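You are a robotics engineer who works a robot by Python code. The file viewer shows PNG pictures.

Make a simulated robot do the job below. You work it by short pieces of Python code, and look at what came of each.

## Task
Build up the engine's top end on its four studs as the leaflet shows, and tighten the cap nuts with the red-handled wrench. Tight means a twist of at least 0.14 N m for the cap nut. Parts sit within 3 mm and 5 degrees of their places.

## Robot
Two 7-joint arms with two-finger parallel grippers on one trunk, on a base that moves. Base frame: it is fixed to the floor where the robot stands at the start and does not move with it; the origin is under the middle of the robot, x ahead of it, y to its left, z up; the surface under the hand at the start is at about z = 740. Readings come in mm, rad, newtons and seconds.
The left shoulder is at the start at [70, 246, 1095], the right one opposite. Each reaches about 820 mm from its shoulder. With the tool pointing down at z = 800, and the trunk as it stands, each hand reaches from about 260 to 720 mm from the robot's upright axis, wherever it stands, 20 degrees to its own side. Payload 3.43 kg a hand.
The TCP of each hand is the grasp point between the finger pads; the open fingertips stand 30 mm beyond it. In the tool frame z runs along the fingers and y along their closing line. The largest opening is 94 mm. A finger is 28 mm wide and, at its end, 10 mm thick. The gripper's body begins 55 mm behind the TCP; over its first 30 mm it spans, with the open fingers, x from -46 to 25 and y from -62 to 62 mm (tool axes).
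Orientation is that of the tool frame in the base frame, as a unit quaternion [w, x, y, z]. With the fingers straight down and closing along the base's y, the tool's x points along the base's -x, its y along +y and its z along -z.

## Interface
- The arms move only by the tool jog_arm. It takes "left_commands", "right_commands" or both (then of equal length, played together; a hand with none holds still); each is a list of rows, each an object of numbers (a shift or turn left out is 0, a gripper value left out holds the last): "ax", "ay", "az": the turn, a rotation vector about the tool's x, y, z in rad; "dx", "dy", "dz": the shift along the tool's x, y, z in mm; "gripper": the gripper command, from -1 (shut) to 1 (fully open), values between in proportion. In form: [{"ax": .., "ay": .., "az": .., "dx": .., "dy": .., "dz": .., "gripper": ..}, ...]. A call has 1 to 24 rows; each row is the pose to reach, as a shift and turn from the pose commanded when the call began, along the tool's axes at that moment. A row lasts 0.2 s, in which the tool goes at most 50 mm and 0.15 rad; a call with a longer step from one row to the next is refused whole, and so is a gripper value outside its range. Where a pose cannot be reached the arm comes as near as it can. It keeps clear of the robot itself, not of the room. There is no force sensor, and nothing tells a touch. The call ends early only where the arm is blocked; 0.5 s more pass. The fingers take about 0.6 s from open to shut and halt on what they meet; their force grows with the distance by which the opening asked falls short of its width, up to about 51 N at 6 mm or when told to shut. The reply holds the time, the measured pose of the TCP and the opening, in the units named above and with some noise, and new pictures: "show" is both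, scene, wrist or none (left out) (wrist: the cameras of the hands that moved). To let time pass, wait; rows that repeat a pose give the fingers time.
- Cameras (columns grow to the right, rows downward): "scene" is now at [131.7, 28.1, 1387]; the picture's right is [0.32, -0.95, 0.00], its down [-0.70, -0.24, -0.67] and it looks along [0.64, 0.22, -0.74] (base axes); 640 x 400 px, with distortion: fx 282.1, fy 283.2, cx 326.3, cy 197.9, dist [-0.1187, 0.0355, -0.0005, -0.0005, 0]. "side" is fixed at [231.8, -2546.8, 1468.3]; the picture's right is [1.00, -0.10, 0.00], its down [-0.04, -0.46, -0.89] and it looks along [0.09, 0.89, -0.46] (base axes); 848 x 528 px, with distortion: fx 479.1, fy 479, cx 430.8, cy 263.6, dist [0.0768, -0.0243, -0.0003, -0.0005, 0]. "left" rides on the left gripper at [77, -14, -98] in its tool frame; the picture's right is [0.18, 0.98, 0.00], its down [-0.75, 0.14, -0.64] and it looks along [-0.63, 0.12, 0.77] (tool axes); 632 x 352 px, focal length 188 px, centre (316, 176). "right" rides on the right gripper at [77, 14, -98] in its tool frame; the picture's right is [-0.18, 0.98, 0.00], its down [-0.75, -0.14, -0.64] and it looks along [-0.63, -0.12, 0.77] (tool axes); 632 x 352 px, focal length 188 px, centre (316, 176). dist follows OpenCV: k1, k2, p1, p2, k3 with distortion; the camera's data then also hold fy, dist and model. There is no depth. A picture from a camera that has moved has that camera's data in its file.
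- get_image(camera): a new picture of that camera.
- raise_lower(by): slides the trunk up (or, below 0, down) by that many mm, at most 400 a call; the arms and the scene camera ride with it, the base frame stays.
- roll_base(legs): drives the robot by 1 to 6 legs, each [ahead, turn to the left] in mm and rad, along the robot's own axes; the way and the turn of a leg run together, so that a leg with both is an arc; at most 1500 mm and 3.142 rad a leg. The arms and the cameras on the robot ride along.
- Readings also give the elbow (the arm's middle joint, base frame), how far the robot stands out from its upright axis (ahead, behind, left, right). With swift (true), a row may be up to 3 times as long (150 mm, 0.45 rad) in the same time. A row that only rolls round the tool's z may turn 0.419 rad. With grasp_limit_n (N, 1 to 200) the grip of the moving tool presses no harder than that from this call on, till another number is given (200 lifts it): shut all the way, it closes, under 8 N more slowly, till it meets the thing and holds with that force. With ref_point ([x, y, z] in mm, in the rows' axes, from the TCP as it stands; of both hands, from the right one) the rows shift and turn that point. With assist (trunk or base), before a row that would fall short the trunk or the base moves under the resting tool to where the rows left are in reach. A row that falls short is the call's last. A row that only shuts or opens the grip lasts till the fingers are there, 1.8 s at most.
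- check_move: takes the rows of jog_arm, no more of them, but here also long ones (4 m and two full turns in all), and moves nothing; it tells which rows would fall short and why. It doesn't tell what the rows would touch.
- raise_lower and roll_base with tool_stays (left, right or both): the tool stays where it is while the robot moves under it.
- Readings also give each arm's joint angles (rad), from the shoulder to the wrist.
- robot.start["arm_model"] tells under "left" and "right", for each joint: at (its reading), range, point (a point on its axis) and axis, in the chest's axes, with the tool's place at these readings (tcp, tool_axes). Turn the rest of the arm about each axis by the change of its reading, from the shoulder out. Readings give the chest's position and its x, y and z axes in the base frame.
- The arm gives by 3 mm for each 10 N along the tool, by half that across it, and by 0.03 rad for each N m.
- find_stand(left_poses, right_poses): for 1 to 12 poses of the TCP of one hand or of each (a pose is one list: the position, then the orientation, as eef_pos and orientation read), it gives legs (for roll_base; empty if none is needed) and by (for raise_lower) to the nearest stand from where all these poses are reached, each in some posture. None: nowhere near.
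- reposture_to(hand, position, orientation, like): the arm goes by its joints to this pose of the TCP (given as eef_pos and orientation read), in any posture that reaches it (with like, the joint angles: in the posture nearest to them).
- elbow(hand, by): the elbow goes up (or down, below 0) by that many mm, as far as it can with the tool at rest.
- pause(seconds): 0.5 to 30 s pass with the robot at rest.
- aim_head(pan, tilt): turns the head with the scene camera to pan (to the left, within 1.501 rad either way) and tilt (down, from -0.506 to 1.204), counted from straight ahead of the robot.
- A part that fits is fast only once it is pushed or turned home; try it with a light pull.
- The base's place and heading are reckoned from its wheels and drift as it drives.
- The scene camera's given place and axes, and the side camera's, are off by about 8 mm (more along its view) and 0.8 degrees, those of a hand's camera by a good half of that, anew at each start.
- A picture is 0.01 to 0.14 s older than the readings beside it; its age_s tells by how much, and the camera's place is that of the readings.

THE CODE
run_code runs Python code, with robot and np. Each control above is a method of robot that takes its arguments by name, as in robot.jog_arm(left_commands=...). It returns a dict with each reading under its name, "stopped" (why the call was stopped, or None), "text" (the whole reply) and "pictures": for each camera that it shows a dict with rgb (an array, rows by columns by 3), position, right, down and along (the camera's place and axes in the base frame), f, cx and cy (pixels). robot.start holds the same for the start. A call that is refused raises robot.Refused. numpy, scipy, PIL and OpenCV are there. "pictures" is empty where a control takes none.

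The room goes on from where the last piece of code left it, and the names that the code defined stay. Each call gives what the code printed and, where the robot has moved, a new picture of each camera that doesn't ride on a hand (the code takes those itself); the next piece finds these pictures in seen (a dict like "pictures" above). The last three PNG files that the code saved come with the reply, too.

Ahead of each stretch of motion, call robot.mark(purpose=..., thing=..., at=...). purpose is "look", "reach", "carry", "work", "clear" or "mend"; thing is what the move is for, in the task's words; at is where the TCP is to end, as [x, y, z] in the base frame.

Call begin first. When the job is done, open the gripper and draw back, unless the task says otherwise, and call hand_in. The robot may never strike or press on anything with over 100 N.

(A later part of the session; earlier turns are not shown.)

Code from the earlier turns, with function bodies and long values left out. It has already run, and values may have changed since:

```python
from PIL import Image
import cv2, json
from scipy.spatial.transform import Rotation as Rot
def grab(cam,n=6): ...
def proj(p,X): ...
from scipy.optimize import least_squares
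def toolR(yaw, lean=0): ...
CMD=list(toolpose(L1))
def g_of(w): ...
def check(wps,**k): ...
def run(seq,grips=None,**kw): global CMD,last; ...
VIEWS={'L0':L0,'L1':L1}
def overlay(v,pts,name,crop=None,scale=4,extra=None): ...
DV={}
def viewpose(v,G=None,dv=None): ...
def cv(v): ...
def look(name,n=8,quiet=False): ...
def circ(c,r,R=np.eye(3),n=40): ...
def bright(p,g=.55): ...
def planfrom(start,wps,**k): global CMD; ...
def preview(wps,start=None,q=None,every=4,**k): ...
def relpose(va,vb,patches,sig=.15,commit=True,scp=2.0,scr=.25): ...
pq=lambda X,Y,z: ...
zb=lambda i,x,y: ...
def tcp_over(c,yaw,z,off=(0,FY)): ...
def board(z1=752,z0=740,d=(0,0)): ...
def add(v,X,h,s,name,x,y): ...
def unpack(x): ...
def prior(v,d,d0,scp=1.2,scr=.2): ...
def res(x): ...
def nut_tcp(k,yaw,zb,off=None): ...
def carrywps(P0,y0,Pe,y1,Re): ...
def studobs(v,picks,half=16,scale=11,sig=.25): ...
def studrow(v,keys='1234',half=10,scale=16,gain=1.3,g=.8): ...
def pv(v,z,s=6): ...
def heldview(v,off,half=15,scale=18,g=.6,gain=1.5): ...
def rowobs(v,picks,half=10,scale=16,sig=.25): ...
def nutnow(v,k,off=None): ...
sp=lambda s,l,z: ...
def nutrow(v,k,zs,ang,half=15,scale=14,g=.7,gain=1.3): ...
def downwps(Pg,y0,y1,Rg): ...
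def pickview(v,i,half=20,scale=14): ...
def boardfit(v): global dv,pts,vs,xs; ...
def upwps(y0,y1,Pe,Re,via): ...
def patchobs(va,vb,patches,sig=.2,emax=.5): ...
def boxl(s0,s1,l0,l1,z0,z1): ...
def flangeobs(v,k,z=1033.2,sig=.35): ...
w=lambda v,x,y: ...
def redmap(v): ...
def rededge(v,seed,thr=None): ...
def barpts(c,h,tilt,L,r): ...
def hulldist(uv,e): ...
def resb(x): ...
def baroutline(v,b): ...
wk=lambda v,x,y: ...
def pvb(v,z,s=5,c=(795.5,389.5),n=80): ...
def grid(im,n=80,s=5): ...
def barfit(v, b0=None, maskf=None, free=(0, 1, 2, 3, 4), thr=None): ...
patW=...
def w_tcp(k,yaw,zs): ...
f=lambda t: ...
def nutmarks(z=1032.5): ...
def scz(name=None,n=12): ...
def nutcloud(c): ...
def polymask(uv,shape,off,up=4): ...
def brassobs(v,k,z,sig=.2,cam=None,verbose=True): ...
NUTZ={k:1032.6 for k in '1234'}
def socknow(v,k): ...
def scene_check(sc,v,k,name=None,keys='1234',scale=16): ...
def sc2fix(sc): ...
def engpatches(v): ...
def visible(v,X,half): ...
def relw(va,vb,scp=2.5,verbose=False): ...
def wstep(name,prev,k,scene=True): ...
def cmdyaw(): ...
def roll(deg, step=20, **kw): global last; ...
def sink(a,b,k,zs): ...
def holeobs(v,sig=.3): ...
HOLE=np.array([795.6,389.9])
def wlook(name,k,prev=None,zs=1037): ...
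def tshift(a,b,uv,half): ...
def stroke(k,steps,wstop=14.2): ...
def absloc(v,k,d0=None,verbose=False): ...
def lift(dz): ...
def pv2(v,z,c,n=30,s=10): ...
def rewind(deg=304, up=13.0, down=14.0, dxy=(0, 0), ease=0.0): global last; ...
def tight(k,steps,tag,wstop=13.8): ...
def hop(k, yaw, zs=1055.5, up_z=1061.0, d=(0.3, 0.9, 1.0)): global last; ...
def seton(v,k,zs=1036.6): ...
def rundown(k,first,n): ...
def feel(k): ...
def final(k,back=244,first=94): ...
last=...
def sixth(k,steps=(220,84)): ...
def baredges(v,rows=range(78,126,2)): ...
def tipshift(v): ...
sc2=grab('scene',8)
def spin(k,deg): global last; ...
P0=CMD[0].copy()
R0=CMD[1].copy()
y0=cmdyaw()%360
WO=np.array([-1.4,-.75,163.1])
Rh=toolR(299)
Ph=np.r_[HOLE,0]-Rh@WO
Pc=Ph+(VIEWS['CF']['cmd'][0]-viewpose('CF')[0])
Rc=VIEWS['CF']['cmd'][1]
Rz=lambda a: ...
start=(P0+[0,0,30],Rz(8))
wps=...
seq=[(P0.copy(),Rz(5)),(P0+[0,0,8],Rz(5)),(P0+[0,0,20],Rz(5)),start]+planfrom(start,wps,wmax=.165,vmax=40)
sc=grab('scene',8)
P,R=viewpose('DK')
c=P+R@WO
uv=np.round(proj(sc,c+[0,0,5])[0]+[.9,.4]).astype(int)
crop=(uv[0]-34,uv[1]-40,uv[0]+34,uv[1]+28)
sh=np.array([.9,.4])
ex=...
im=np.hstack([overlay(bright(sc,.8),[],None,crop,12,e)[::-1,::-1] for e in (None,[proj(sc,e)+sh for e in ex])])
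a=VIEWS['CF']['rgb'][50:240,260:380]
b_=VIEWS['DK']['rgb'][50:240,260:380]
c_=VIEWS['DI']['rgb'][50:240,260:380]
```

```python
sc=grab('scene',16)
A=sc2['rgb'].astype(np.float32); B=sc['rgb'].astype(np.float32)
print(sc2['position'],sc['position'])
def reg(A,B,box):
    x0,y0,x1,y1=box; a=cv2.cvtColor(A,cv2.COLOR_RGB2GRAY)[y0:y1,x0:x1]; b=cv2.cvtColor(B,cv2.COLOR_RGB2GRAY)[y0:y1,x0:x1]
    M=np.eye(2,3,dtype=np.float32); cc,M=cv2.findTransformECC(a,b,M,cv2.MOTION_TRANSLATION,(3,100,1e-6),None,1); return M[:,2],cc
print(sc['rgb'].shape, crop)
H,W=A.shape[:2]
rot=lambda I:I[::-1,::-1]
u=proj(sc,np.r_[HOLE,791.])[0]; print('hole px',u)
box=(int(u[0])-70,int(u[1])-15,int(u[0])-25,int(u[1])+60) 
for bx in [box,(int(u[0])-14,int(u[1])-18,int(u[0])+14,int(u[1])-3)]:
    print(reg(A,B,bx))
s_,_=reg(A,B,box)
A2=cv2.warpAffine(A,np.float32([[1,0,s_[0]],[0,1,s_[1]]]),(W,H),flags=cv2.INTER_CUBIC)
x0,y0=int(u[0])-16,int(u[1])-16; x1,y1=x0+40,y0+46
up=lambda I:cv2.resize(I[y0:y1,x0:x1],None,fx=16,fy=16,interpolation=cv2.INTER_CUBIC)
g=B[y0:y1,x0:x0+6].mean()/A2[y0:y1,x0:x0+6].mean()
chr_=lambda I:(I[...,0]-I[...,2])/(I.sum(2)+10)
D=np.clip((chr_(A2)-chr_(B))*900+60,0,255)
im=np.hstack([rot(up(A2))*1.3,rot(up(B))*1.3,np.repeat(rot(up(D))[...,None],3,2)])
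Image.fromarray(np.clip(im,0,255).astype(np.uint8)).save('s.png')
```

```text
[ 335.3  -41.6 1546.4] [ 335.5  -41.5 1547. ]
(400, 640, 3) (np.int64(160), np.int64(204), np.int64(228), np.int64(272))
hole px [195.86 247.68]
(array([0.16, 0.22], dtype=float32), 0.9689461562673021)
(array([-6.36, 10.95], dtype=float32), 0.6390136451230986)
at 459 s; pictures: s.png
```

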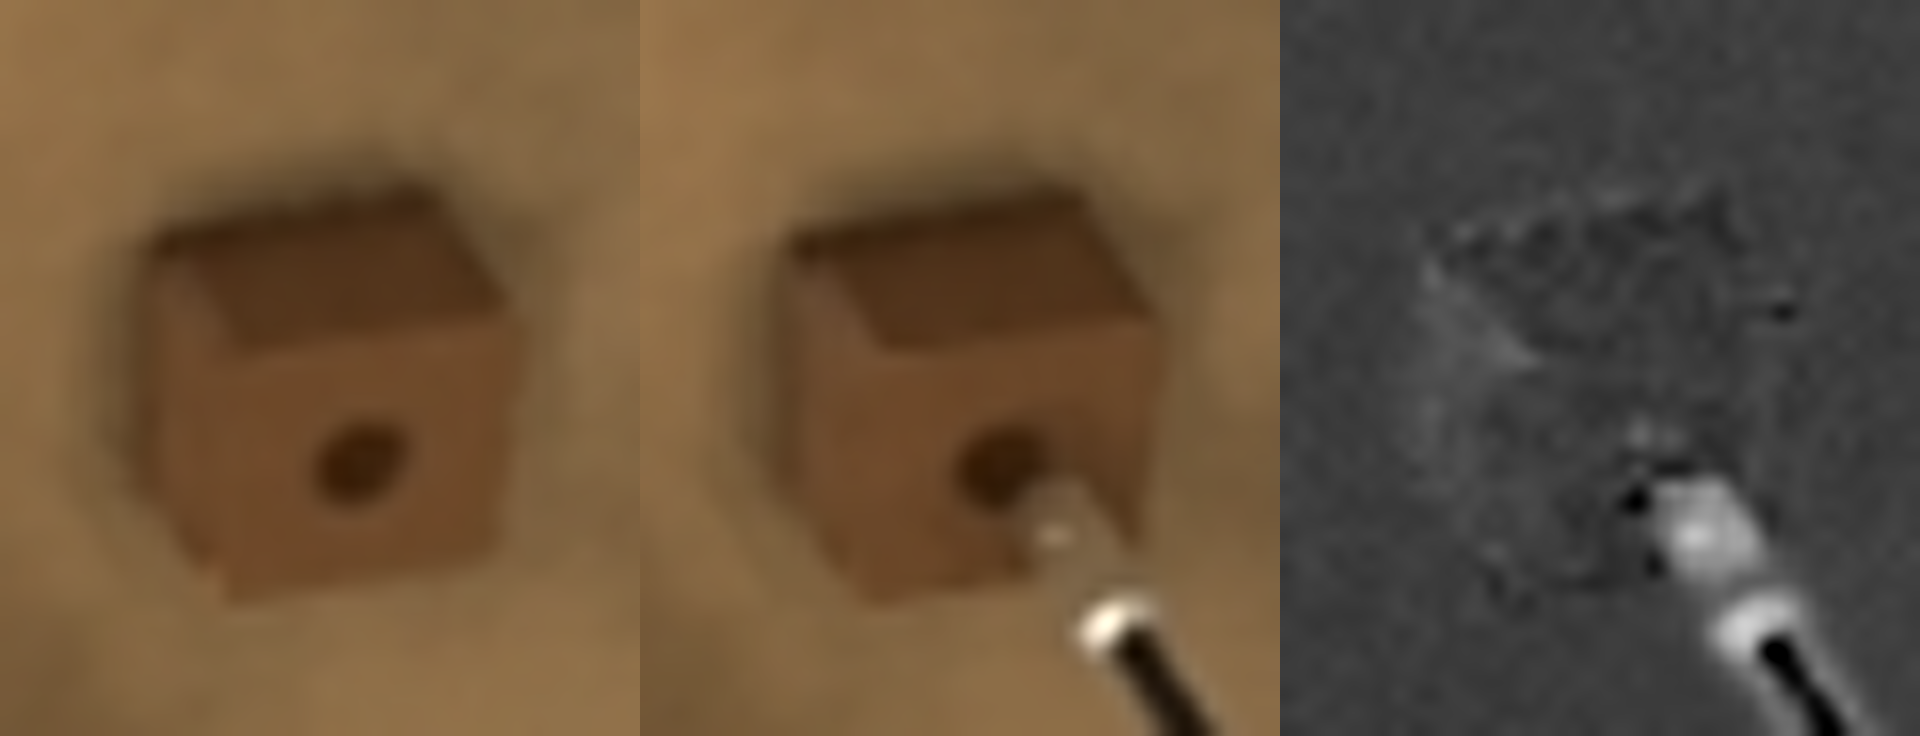

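```python
from scipy.ndimage import map_coordinates
gA=A2.mean(2); gB=B.mean(2)
# hole centre in the empty picture
u0=np.array([x1-361/16.,y1-465/16.])-.5
yy,xx=np.mgrid[:H,:W]
for it in range(3):
    r=np.hypot(xx-u0[0],yy-u0[1]); bg=np.median(gA[(r>4.3)&(r<5.5)]); wv=np.clip((bg-gA)/bg-.05,0,.25)*(r<4.6); u0=np.array([(wv*xx).sum(),(wv*yy).sum()])/wv.sum()
shh=u0-u; print('hole px',u0,'shift',shh)
hd=HOLE-sc['position'][:2]; hd/=np.linalg.norm(hd); left=np.r_[-hd[1],hd[0],0]
res_=[]
for z in list(range(812,850,6))+list(range(858,925,8)):
    s=np.arange(-16,16.01,.25); X=np.r_[HOLE,z]+np.outer(s,left); U=proj(sc,X)+shh
    f=lambda I:map_coordinates(I,[U[:,1],U[:,0]],order=3)
    if z>855:
        pr=np.clip((f(gA)-f(gB))/f(gA)-.15,0,None)
    else:
        pr=np.clip(f(chr_(A2))-f(chr_(B))-.02,0,.06)
    c_=(pr*s).sum()/pr.sum(); res_.append((z,c_)); print(z,'left offset %.1f'%c_,'extent',s[pr>pr.max()*.5][[0,-1]])
r_=np.array([x for x in res_ if x[0]>855]); pf=np.polyfit(r_[:,0]-810,r_[:,1],1); print('line at z810 %.2f slope deg %.2f'%(pf[1],np.degrees(pf[0])),'left',left)
print('model left offset at socket %.2f, at TCP %.2f'%((c[:2]-HOLE)@left[:2],((P+R@np.array([-1.2,-.7,12]))[:2]-HOLE)@left[:2]))
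```

```text
hole px [195.97 247.56] shift [ 0.11 -0.12]
812 left offset 3.9 extent [-3.25 11.  ]
818 left offset 3.7 extent [-4.   11.25]
824 left offset 3.6 extent [-4.25 11.5 ]
830 left offset 4.0 extent [-2.75 11.  ]
836 left offset 4.3 extent [-2.25 10.5 ]
842 left offset 1.8 extent [-4.5   7.25]
848 left offset 2.2 extent [-6.75 11.  ]
858 left offset 2.7 extent [-0.25  5.75]
866 left offset 2.7 extent [-0.25  5.75]
874 left offset 2.6 extent [-0.5   5.75]
882 left offset 2.5 extent [-0.5   5.75]
890 left offset 2.5 extent [-1.  6.]
898 left offset 2.4 extent [-0.75  5.75]
906 left offset 2.4 extent [-1.    5.75]
914 left offset 2.4 extent [-0.75  5.5 ]
922 left offset 2.1 extent [-1.   5.5]
line at z810 3.10 slope deg -0.44 left [-0.68  0.73  0.  ]
model left offset at socket -0.77, at TCP -0.04
at 459 s; pictures: none, as the robot has not moved
```

```python
Pq=CMD[0].copy(); Rq=CMD[1].copy(); e=np.array([1.3,-.7,0])
run([(Pq+e*f1-[0,0,d],Rq) for f1,d in ((.7,5),(1,13),(1,20),(1,26),(1,30))])
print(last['stopped'],np.array(last['left_eef_pos'])-CMD[0],last['left_width'])
look('DL',8); print('tip',tipshift('DL'),tipshift('DK'))
sc3=grab('scene',12); B3=sc3['rgb'].astype(np.float32)
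x0,y0=int(u[0])-18,int(u[1])-14; x1,y1=x0+56,y0+64
up=lambda I:cv2.resize(I[y0:y1,x0:x1],None,fx=12,fy=12,interpolation=cv2.INTER_CUBIC)
x0,y0=int(u[0])-38,int(u[1])-48; x1,y1=x0+58,y0+68
Image.fromarray(np.clip(np.hstack([up(B),up(B3)])*1.3,0,255).astype(np.uint8)).save('s.png')
Image.fromarray(np.hstack([VIEWS[v_]['rgb'][50:240,260:380] for v_ in ('DK','DL')])).resize((960,760),Image.LANCZOS).save('h.png')
```

```text
None [ 2.64 -0.95  1.31] 13.7
DL t 460.6 TCP [796.3  389.83 942.75] yaw/lean/roll [-61.18  -0.14  -0.21] | meas-cmd [ 1.03 -0.63  0.66] [-0.27  0.09 -0.28] | read-cam [ 1.6  -0.33  0.65] w 13.7
   q [1.021, 1.457, 1.836, 1.408, 1.115, 1.524, 1.873] elbow [479.5, 441.2, 1229.5] chest [202.1, -29.7, 1255.1] base [202.7, -30.3, -0.3]
tip 0.3806148825174773 0.251627117190921
at 461 s; pictures: scene, side, s.png, h.png
```

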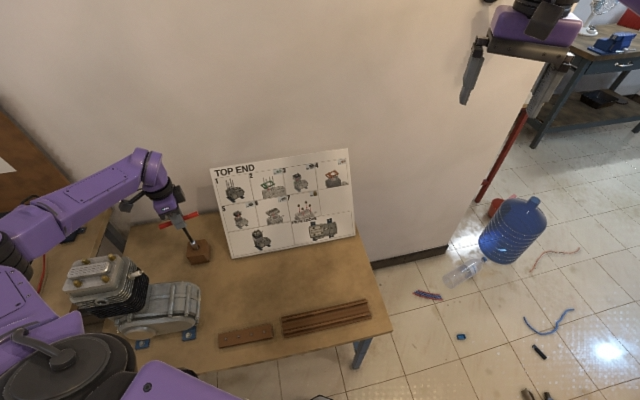

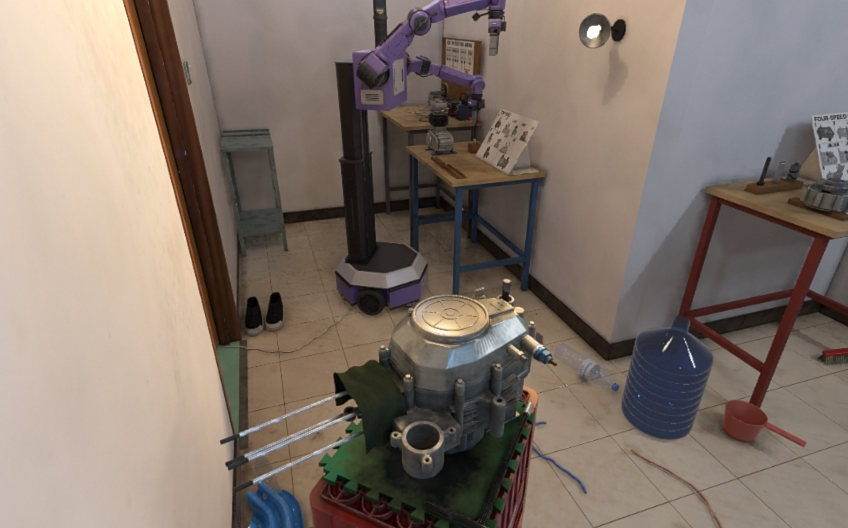

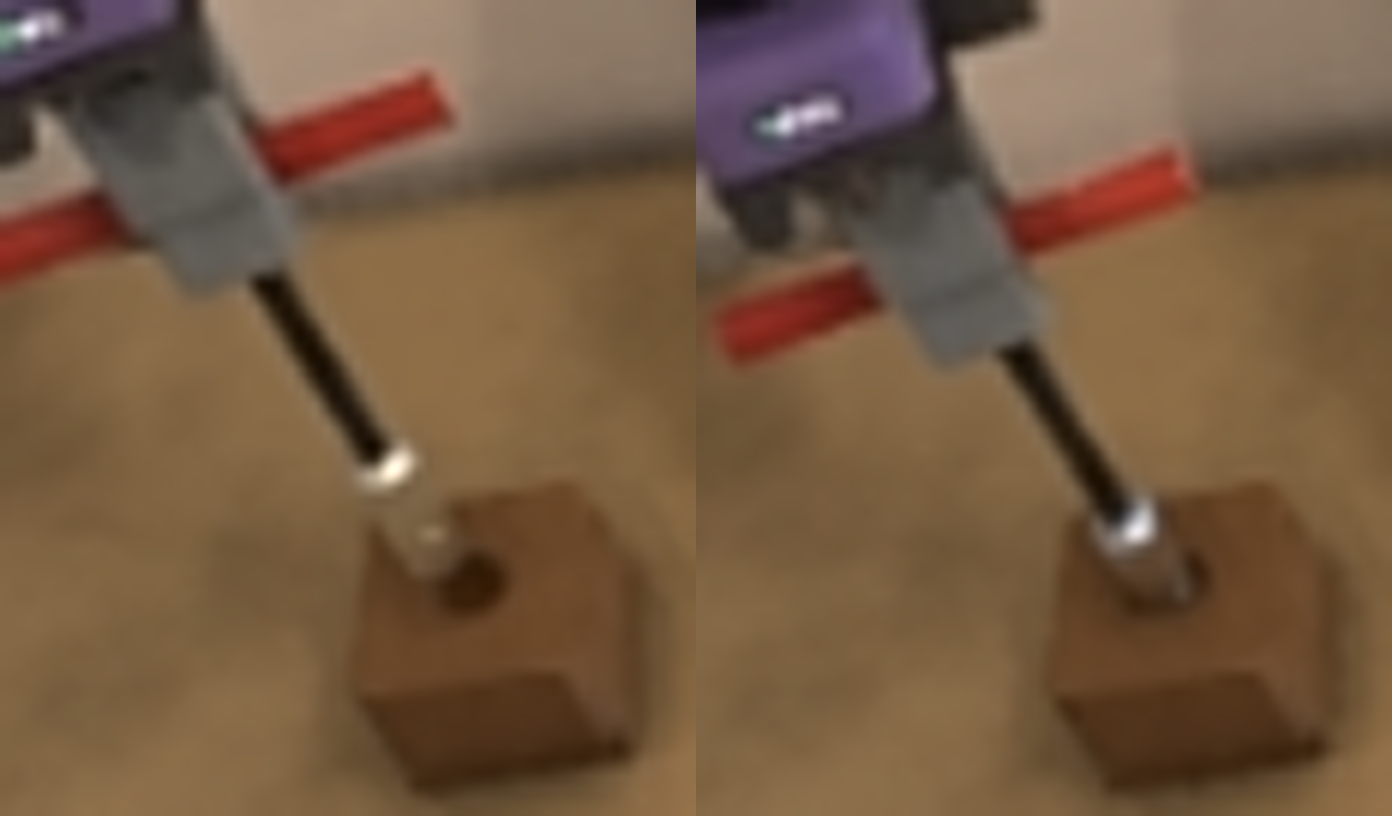

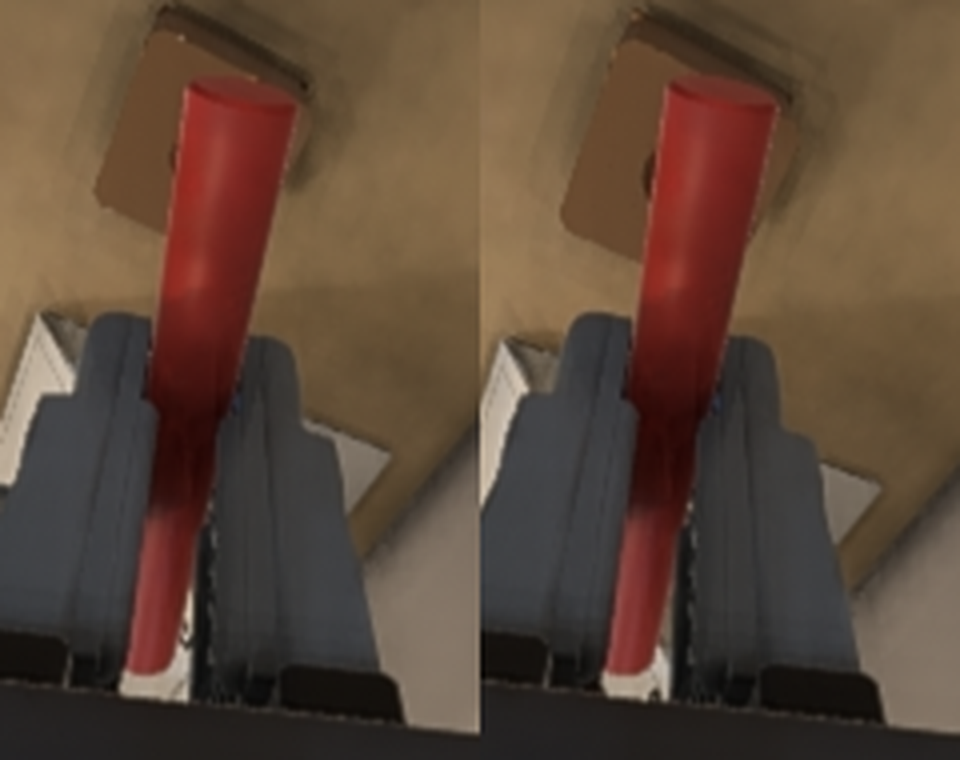

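```python
Pq=CMD[0].copy(); e=np.array([-.7,.5,0])
run([(Pq+e*f1-[0,0,d],Rq) for f1,d in ((.3,6),(.7,15),(1,22),(1,26),(1,27.5))])
print(last['stopped'],np.array(last['left_eef_pos'])-CMD[0],last['left_eef_pos'],last['left_width'])
look('DM',8); DV['DM']=DV['CE'].copy()
relpose('CE','DM',[(X,h) for X,h in patW if visible('DM',X,h) and visible('CE',X,h)])
print(viewpose('DM')[0],viewpose('CE')[0])
Image.fromarray(np.hstack([VIEWS[v_]['rgb'][50:240,260:380] for v_ in ('CE','DL','DM')])).resize((1440,760),Image.LANCZOS).save('h.png')
```

```text
None [ 1.14 -0.85  0.81] [795.7, 390.1, 915.4] 13.7
DM t 461.8 TCP [794.95 389.51 914.6 ] yaw/lean/roll [-61.28   0.37   0.14] | meas-cmd [ 0.39 -1.45  0.02] [ 0.17 -0.07 -0.38] | read-cam [0.75 0.59 0.8 ] w 13.7
   q [0.99, 1.424, 1.803, 1.374, 1.141, 1.442, 1.904] elbow [482.9, 435.7, 1219.7] chest [201.9, -29.8, 1255.1] base [202.7, -30.3, -0.3]
   [777. 360. 791.] shift [0.42 0.63] e 0.24
   [551. 171. 755.] shift [ 0.09 -2.55] e 0.31
   [534. 238. 755.] shift [-0.06 -2.13] e 0.23
   [582.  83. 748.] shift [ 1.25 -2.53] e 0.27
DM dv [ 0.11  0.08  1.5   0.07 -0.22 -0.37] +- [0.25 0.25 0.4  0.06 0.07 0.04] res px [0.12 0.26 0.1  0.17]
[796.03 390.41 915.79] [796.02 390.25 918.17]
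at 462 s; pictures: scene, side, h.png
```

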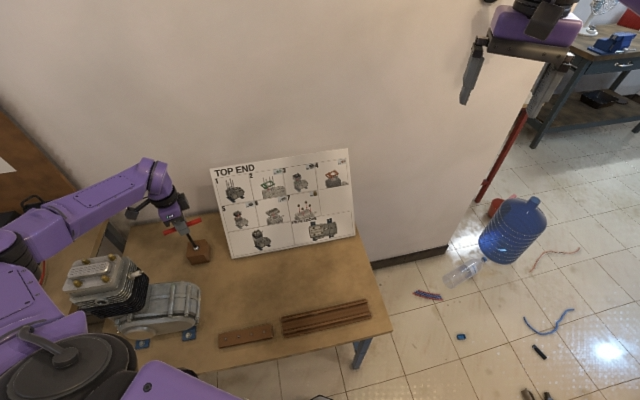

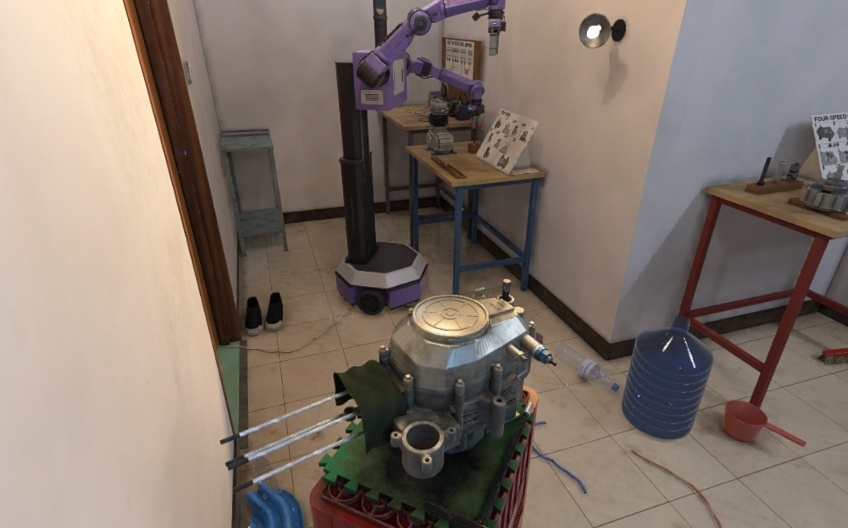

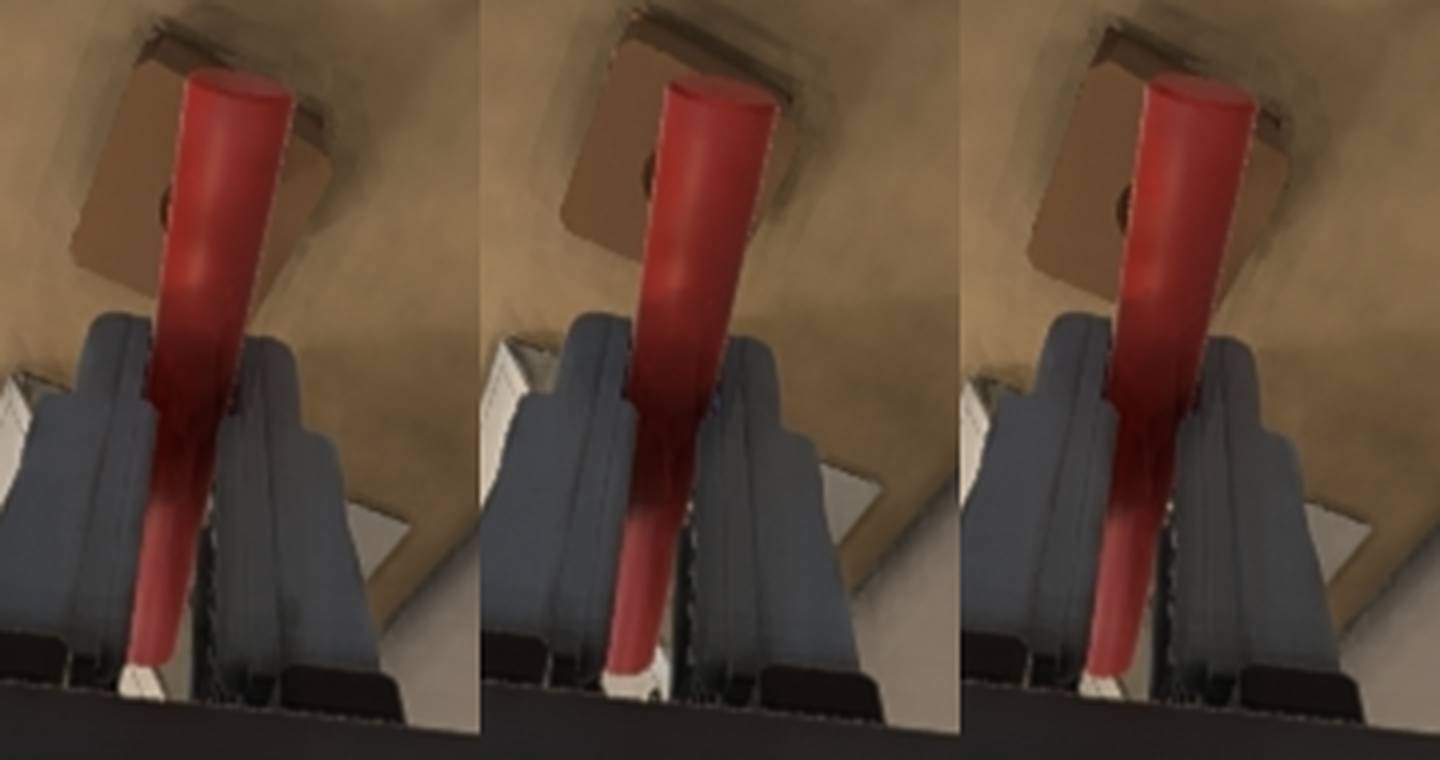

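```python
Pq=CMD[0].copy(); Pe=Pq+[-20,0,190]
robot.mark(purpose='clear',thing='red-handled wrench',at=[float(x) for x in Pe])
st=(Pq.copy(),Rq)
up_=planfrom(st,[(Pq+[0,0,70],Rq),(Pe,Rq)])
seq=[st]+up_; gr=[g_of(50)]+[g_of(50),g_of(60),g_of(80)]+[1.]*(len(up_)-3)
run(seq,gr)
print(last['stopped'],last['left_eef_pos'],last['left_width'])
look('DN',8,True); sc4=grab('scene',16)
Image.fromarray(VIEWS['DN']['rgb']).resize((1264,704),Image.LANCZOS).save('h.png')
I=sc4['rgb'].astype(np.float32); I=I[::-1,::-1] if False else I
Image.fromarray(np.clip(cv2.resize(I[190:360,40:260],None,fx=6,fy=6,interpolation=cv2.INTER_CUBIC)*1.2,0,255).astype(np.uint8)).save('s.png')
```

```text
None [776.3, 389.7, 1104.8] 93.4
at 464 s; pictures: scene, side, h.png, s.png
```

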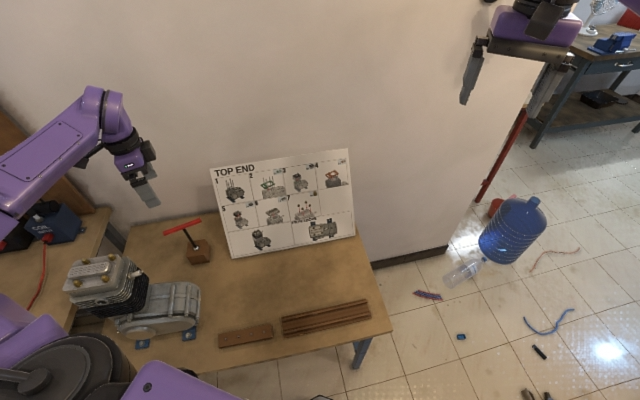

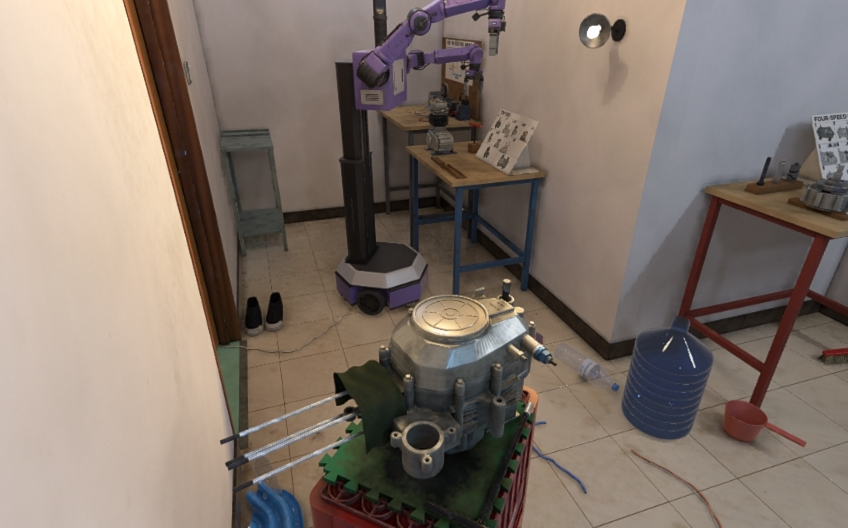

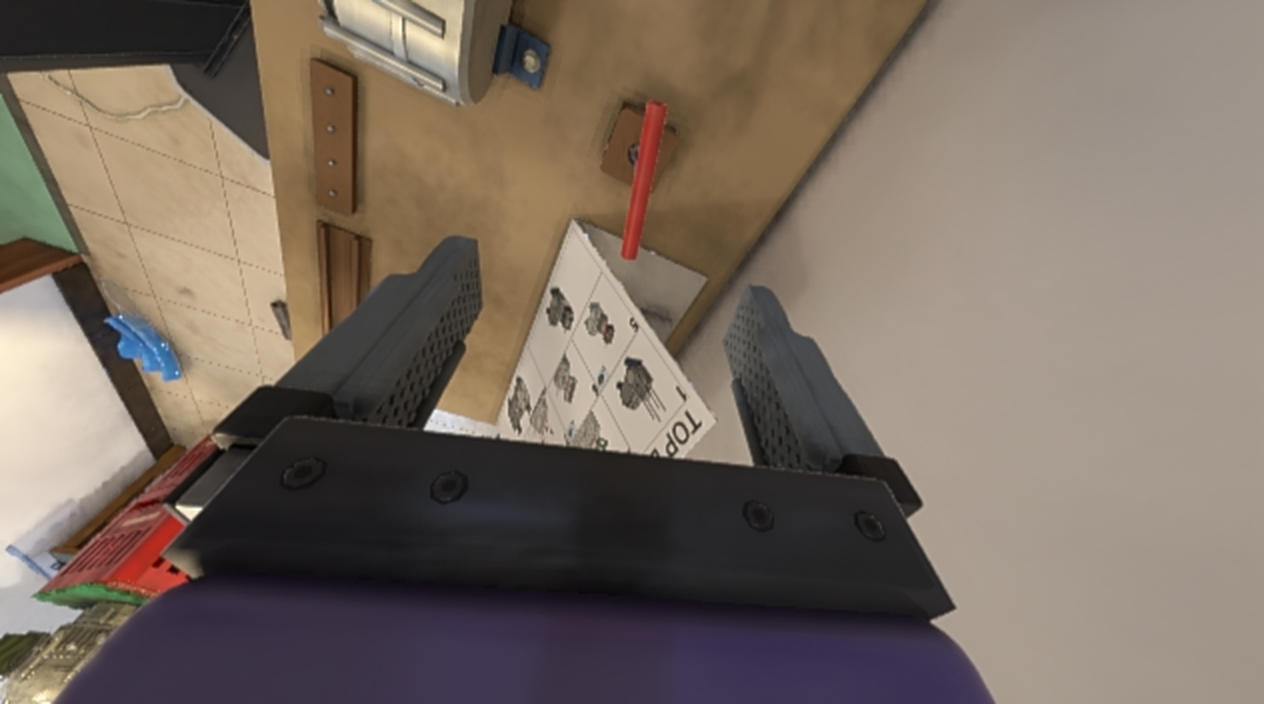

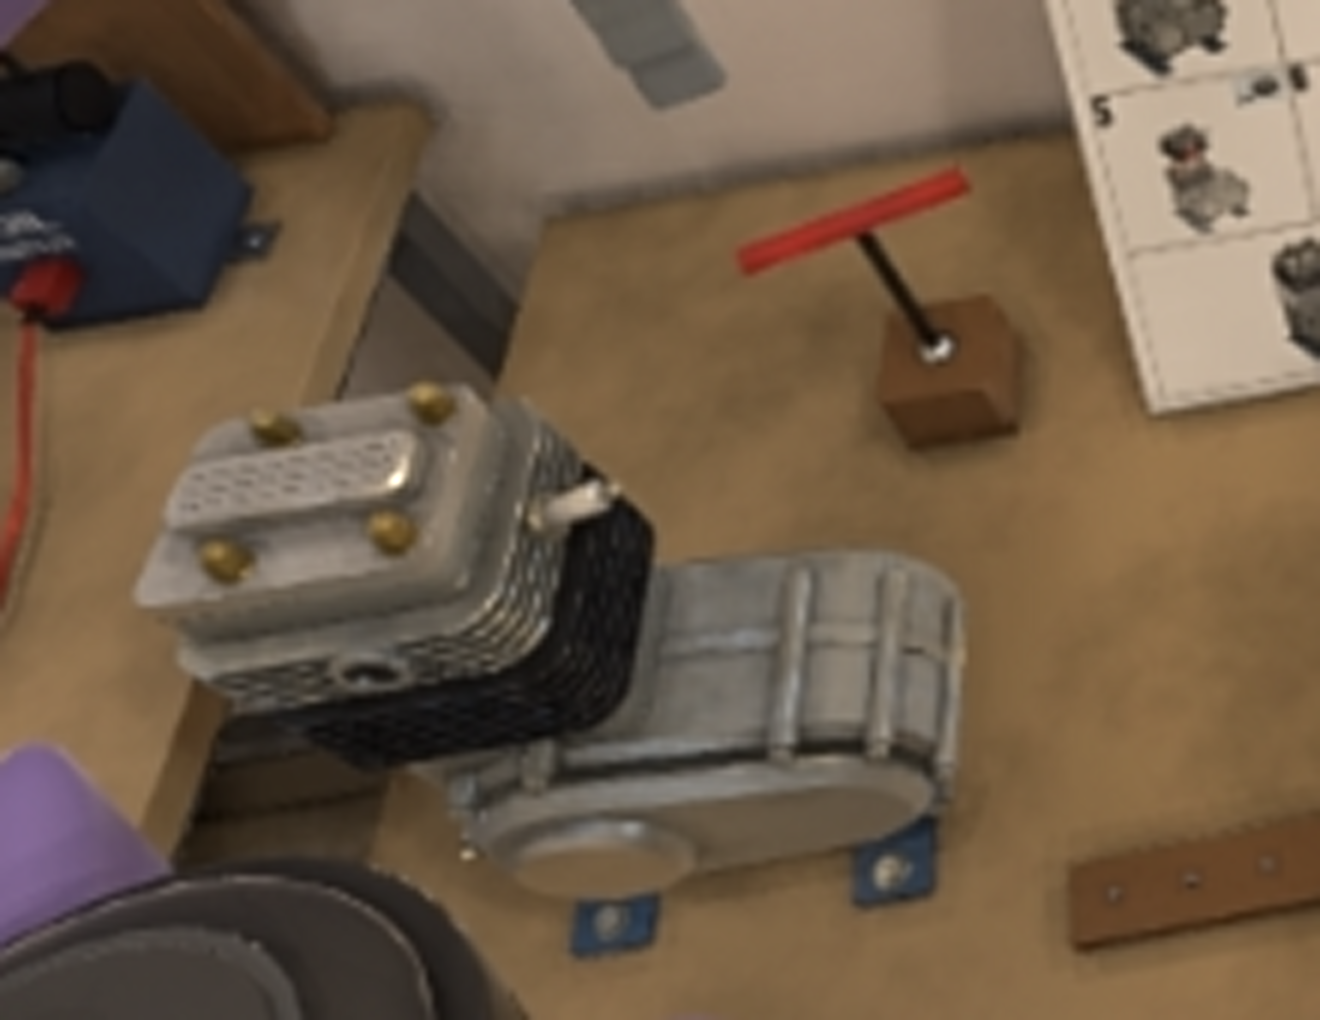

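```python
for kk in '1234':
    r=brassobs(None,kk,1028.,cam=sc2fix(sc4),verbose=False)
    if r:
        X=r[0]; print(kk,'px shift',r[1]-proj(sc4,X)[0],' 4.6 mm higher would add',proj(sc4,X+[0,0,4.6])[0]-proj(sc4,X)[0])
I=sc4['rgb'].astype(np.float32)
Image.fromarray(np.clip(cv2.resize(I[145:262,205:362],None,fx=8,fy=8,interpolation=cv2.INTER_CUBIC)*1.15,0,255).astype(np.uint8)).save('l.png')
sd=grab('side',8); J=sd['rgb']
if J[:50].mean()<0: J=J[::-1,::-1]
Image.fromarray(cv2.resize(J[75:185,400:510],None,fx=9,fy=9,interpolation=cv2.INTER_CUBIC)).save('sd.png')
P,R=viewpose('DN',None,np.array([.1,.3,1.5,0,0,0])); cam=cv('DN') 
m=(redmap('DN')>.33); m[:40]=0; m[140:]=0; m[:,:305]=0; m[:,340:]=0
ys,xs=np.where(m); 
def back(u_,z): 
    s=least_squares(lambda x:proj(cam,np.r_[x,z])[0]-u_,[795,390]); return s.x
a_=back([xs[ys<=ys.min()+2].mean(),ys.min()],905); b_=back([xs[ys>=ys.max()-2].mean(),ys.max()],905)
print('bar centre',(a_+b_)/2,'heading',np.degrees(np.arctan2(*(b_-a_)[::-1]))%360)
```

```text
1 px shift [0.75 0.33]  4.6 mm higher would add [-1.18 -1.11]
2 px shift [0.95 0.33]  4.6 mm higher would add [-1.31 -1.04]
3 px shift [0.95 0.43]  4.6 mm higher would add [-1.49 -1.01]
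4 px shift [0.75 0.33]  4.6 mm higher would add [-1.34 -1.08]
bar centre [793.77 389.48] heading 300.12585299755233
at 464 s; pictures: l.png, sd.png
```

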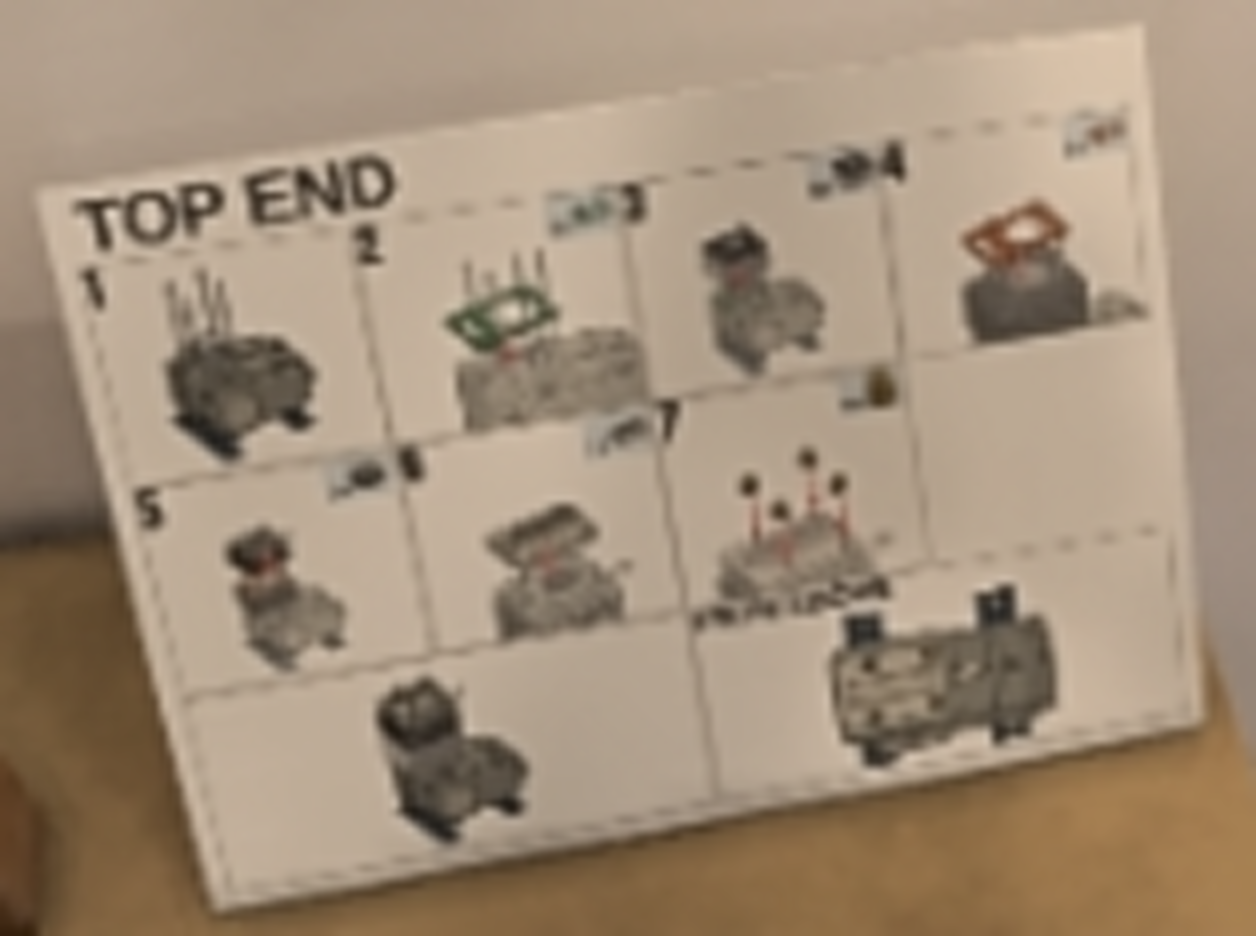

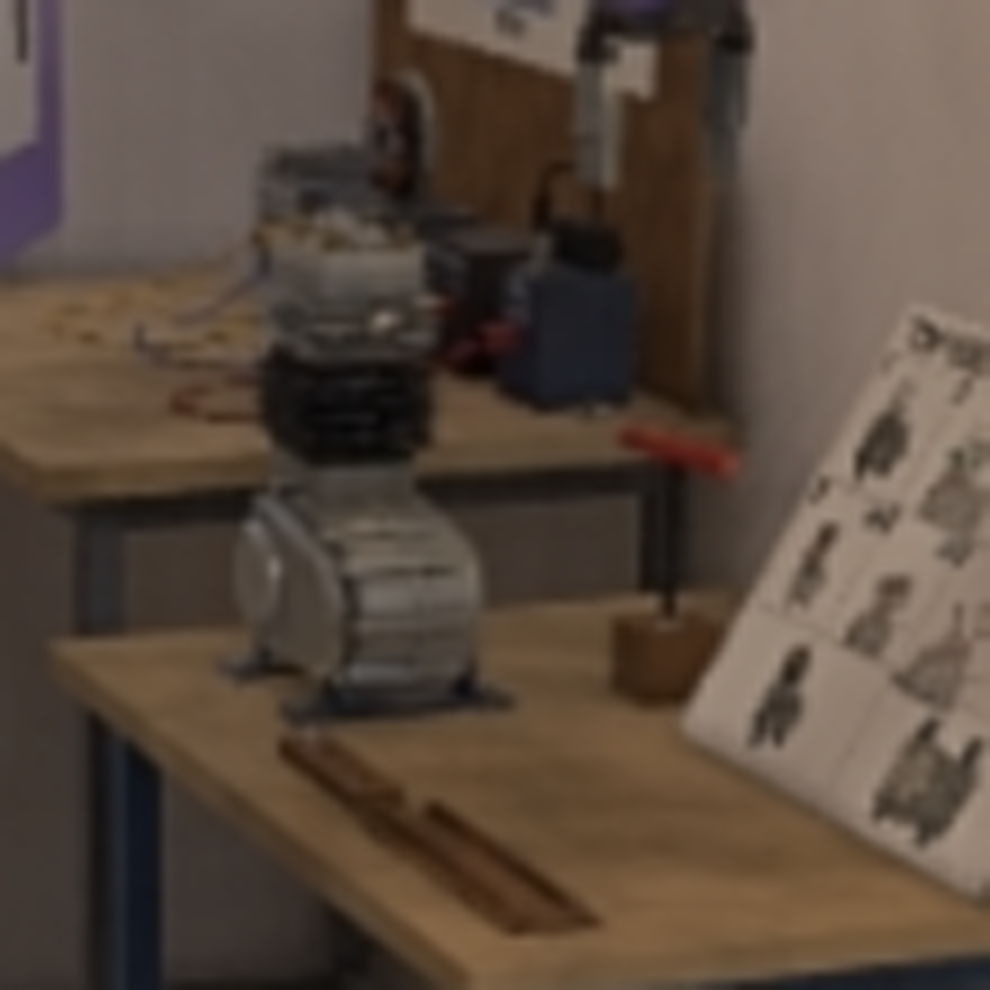

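Request:
hand_in()

```text
Handed in.
```

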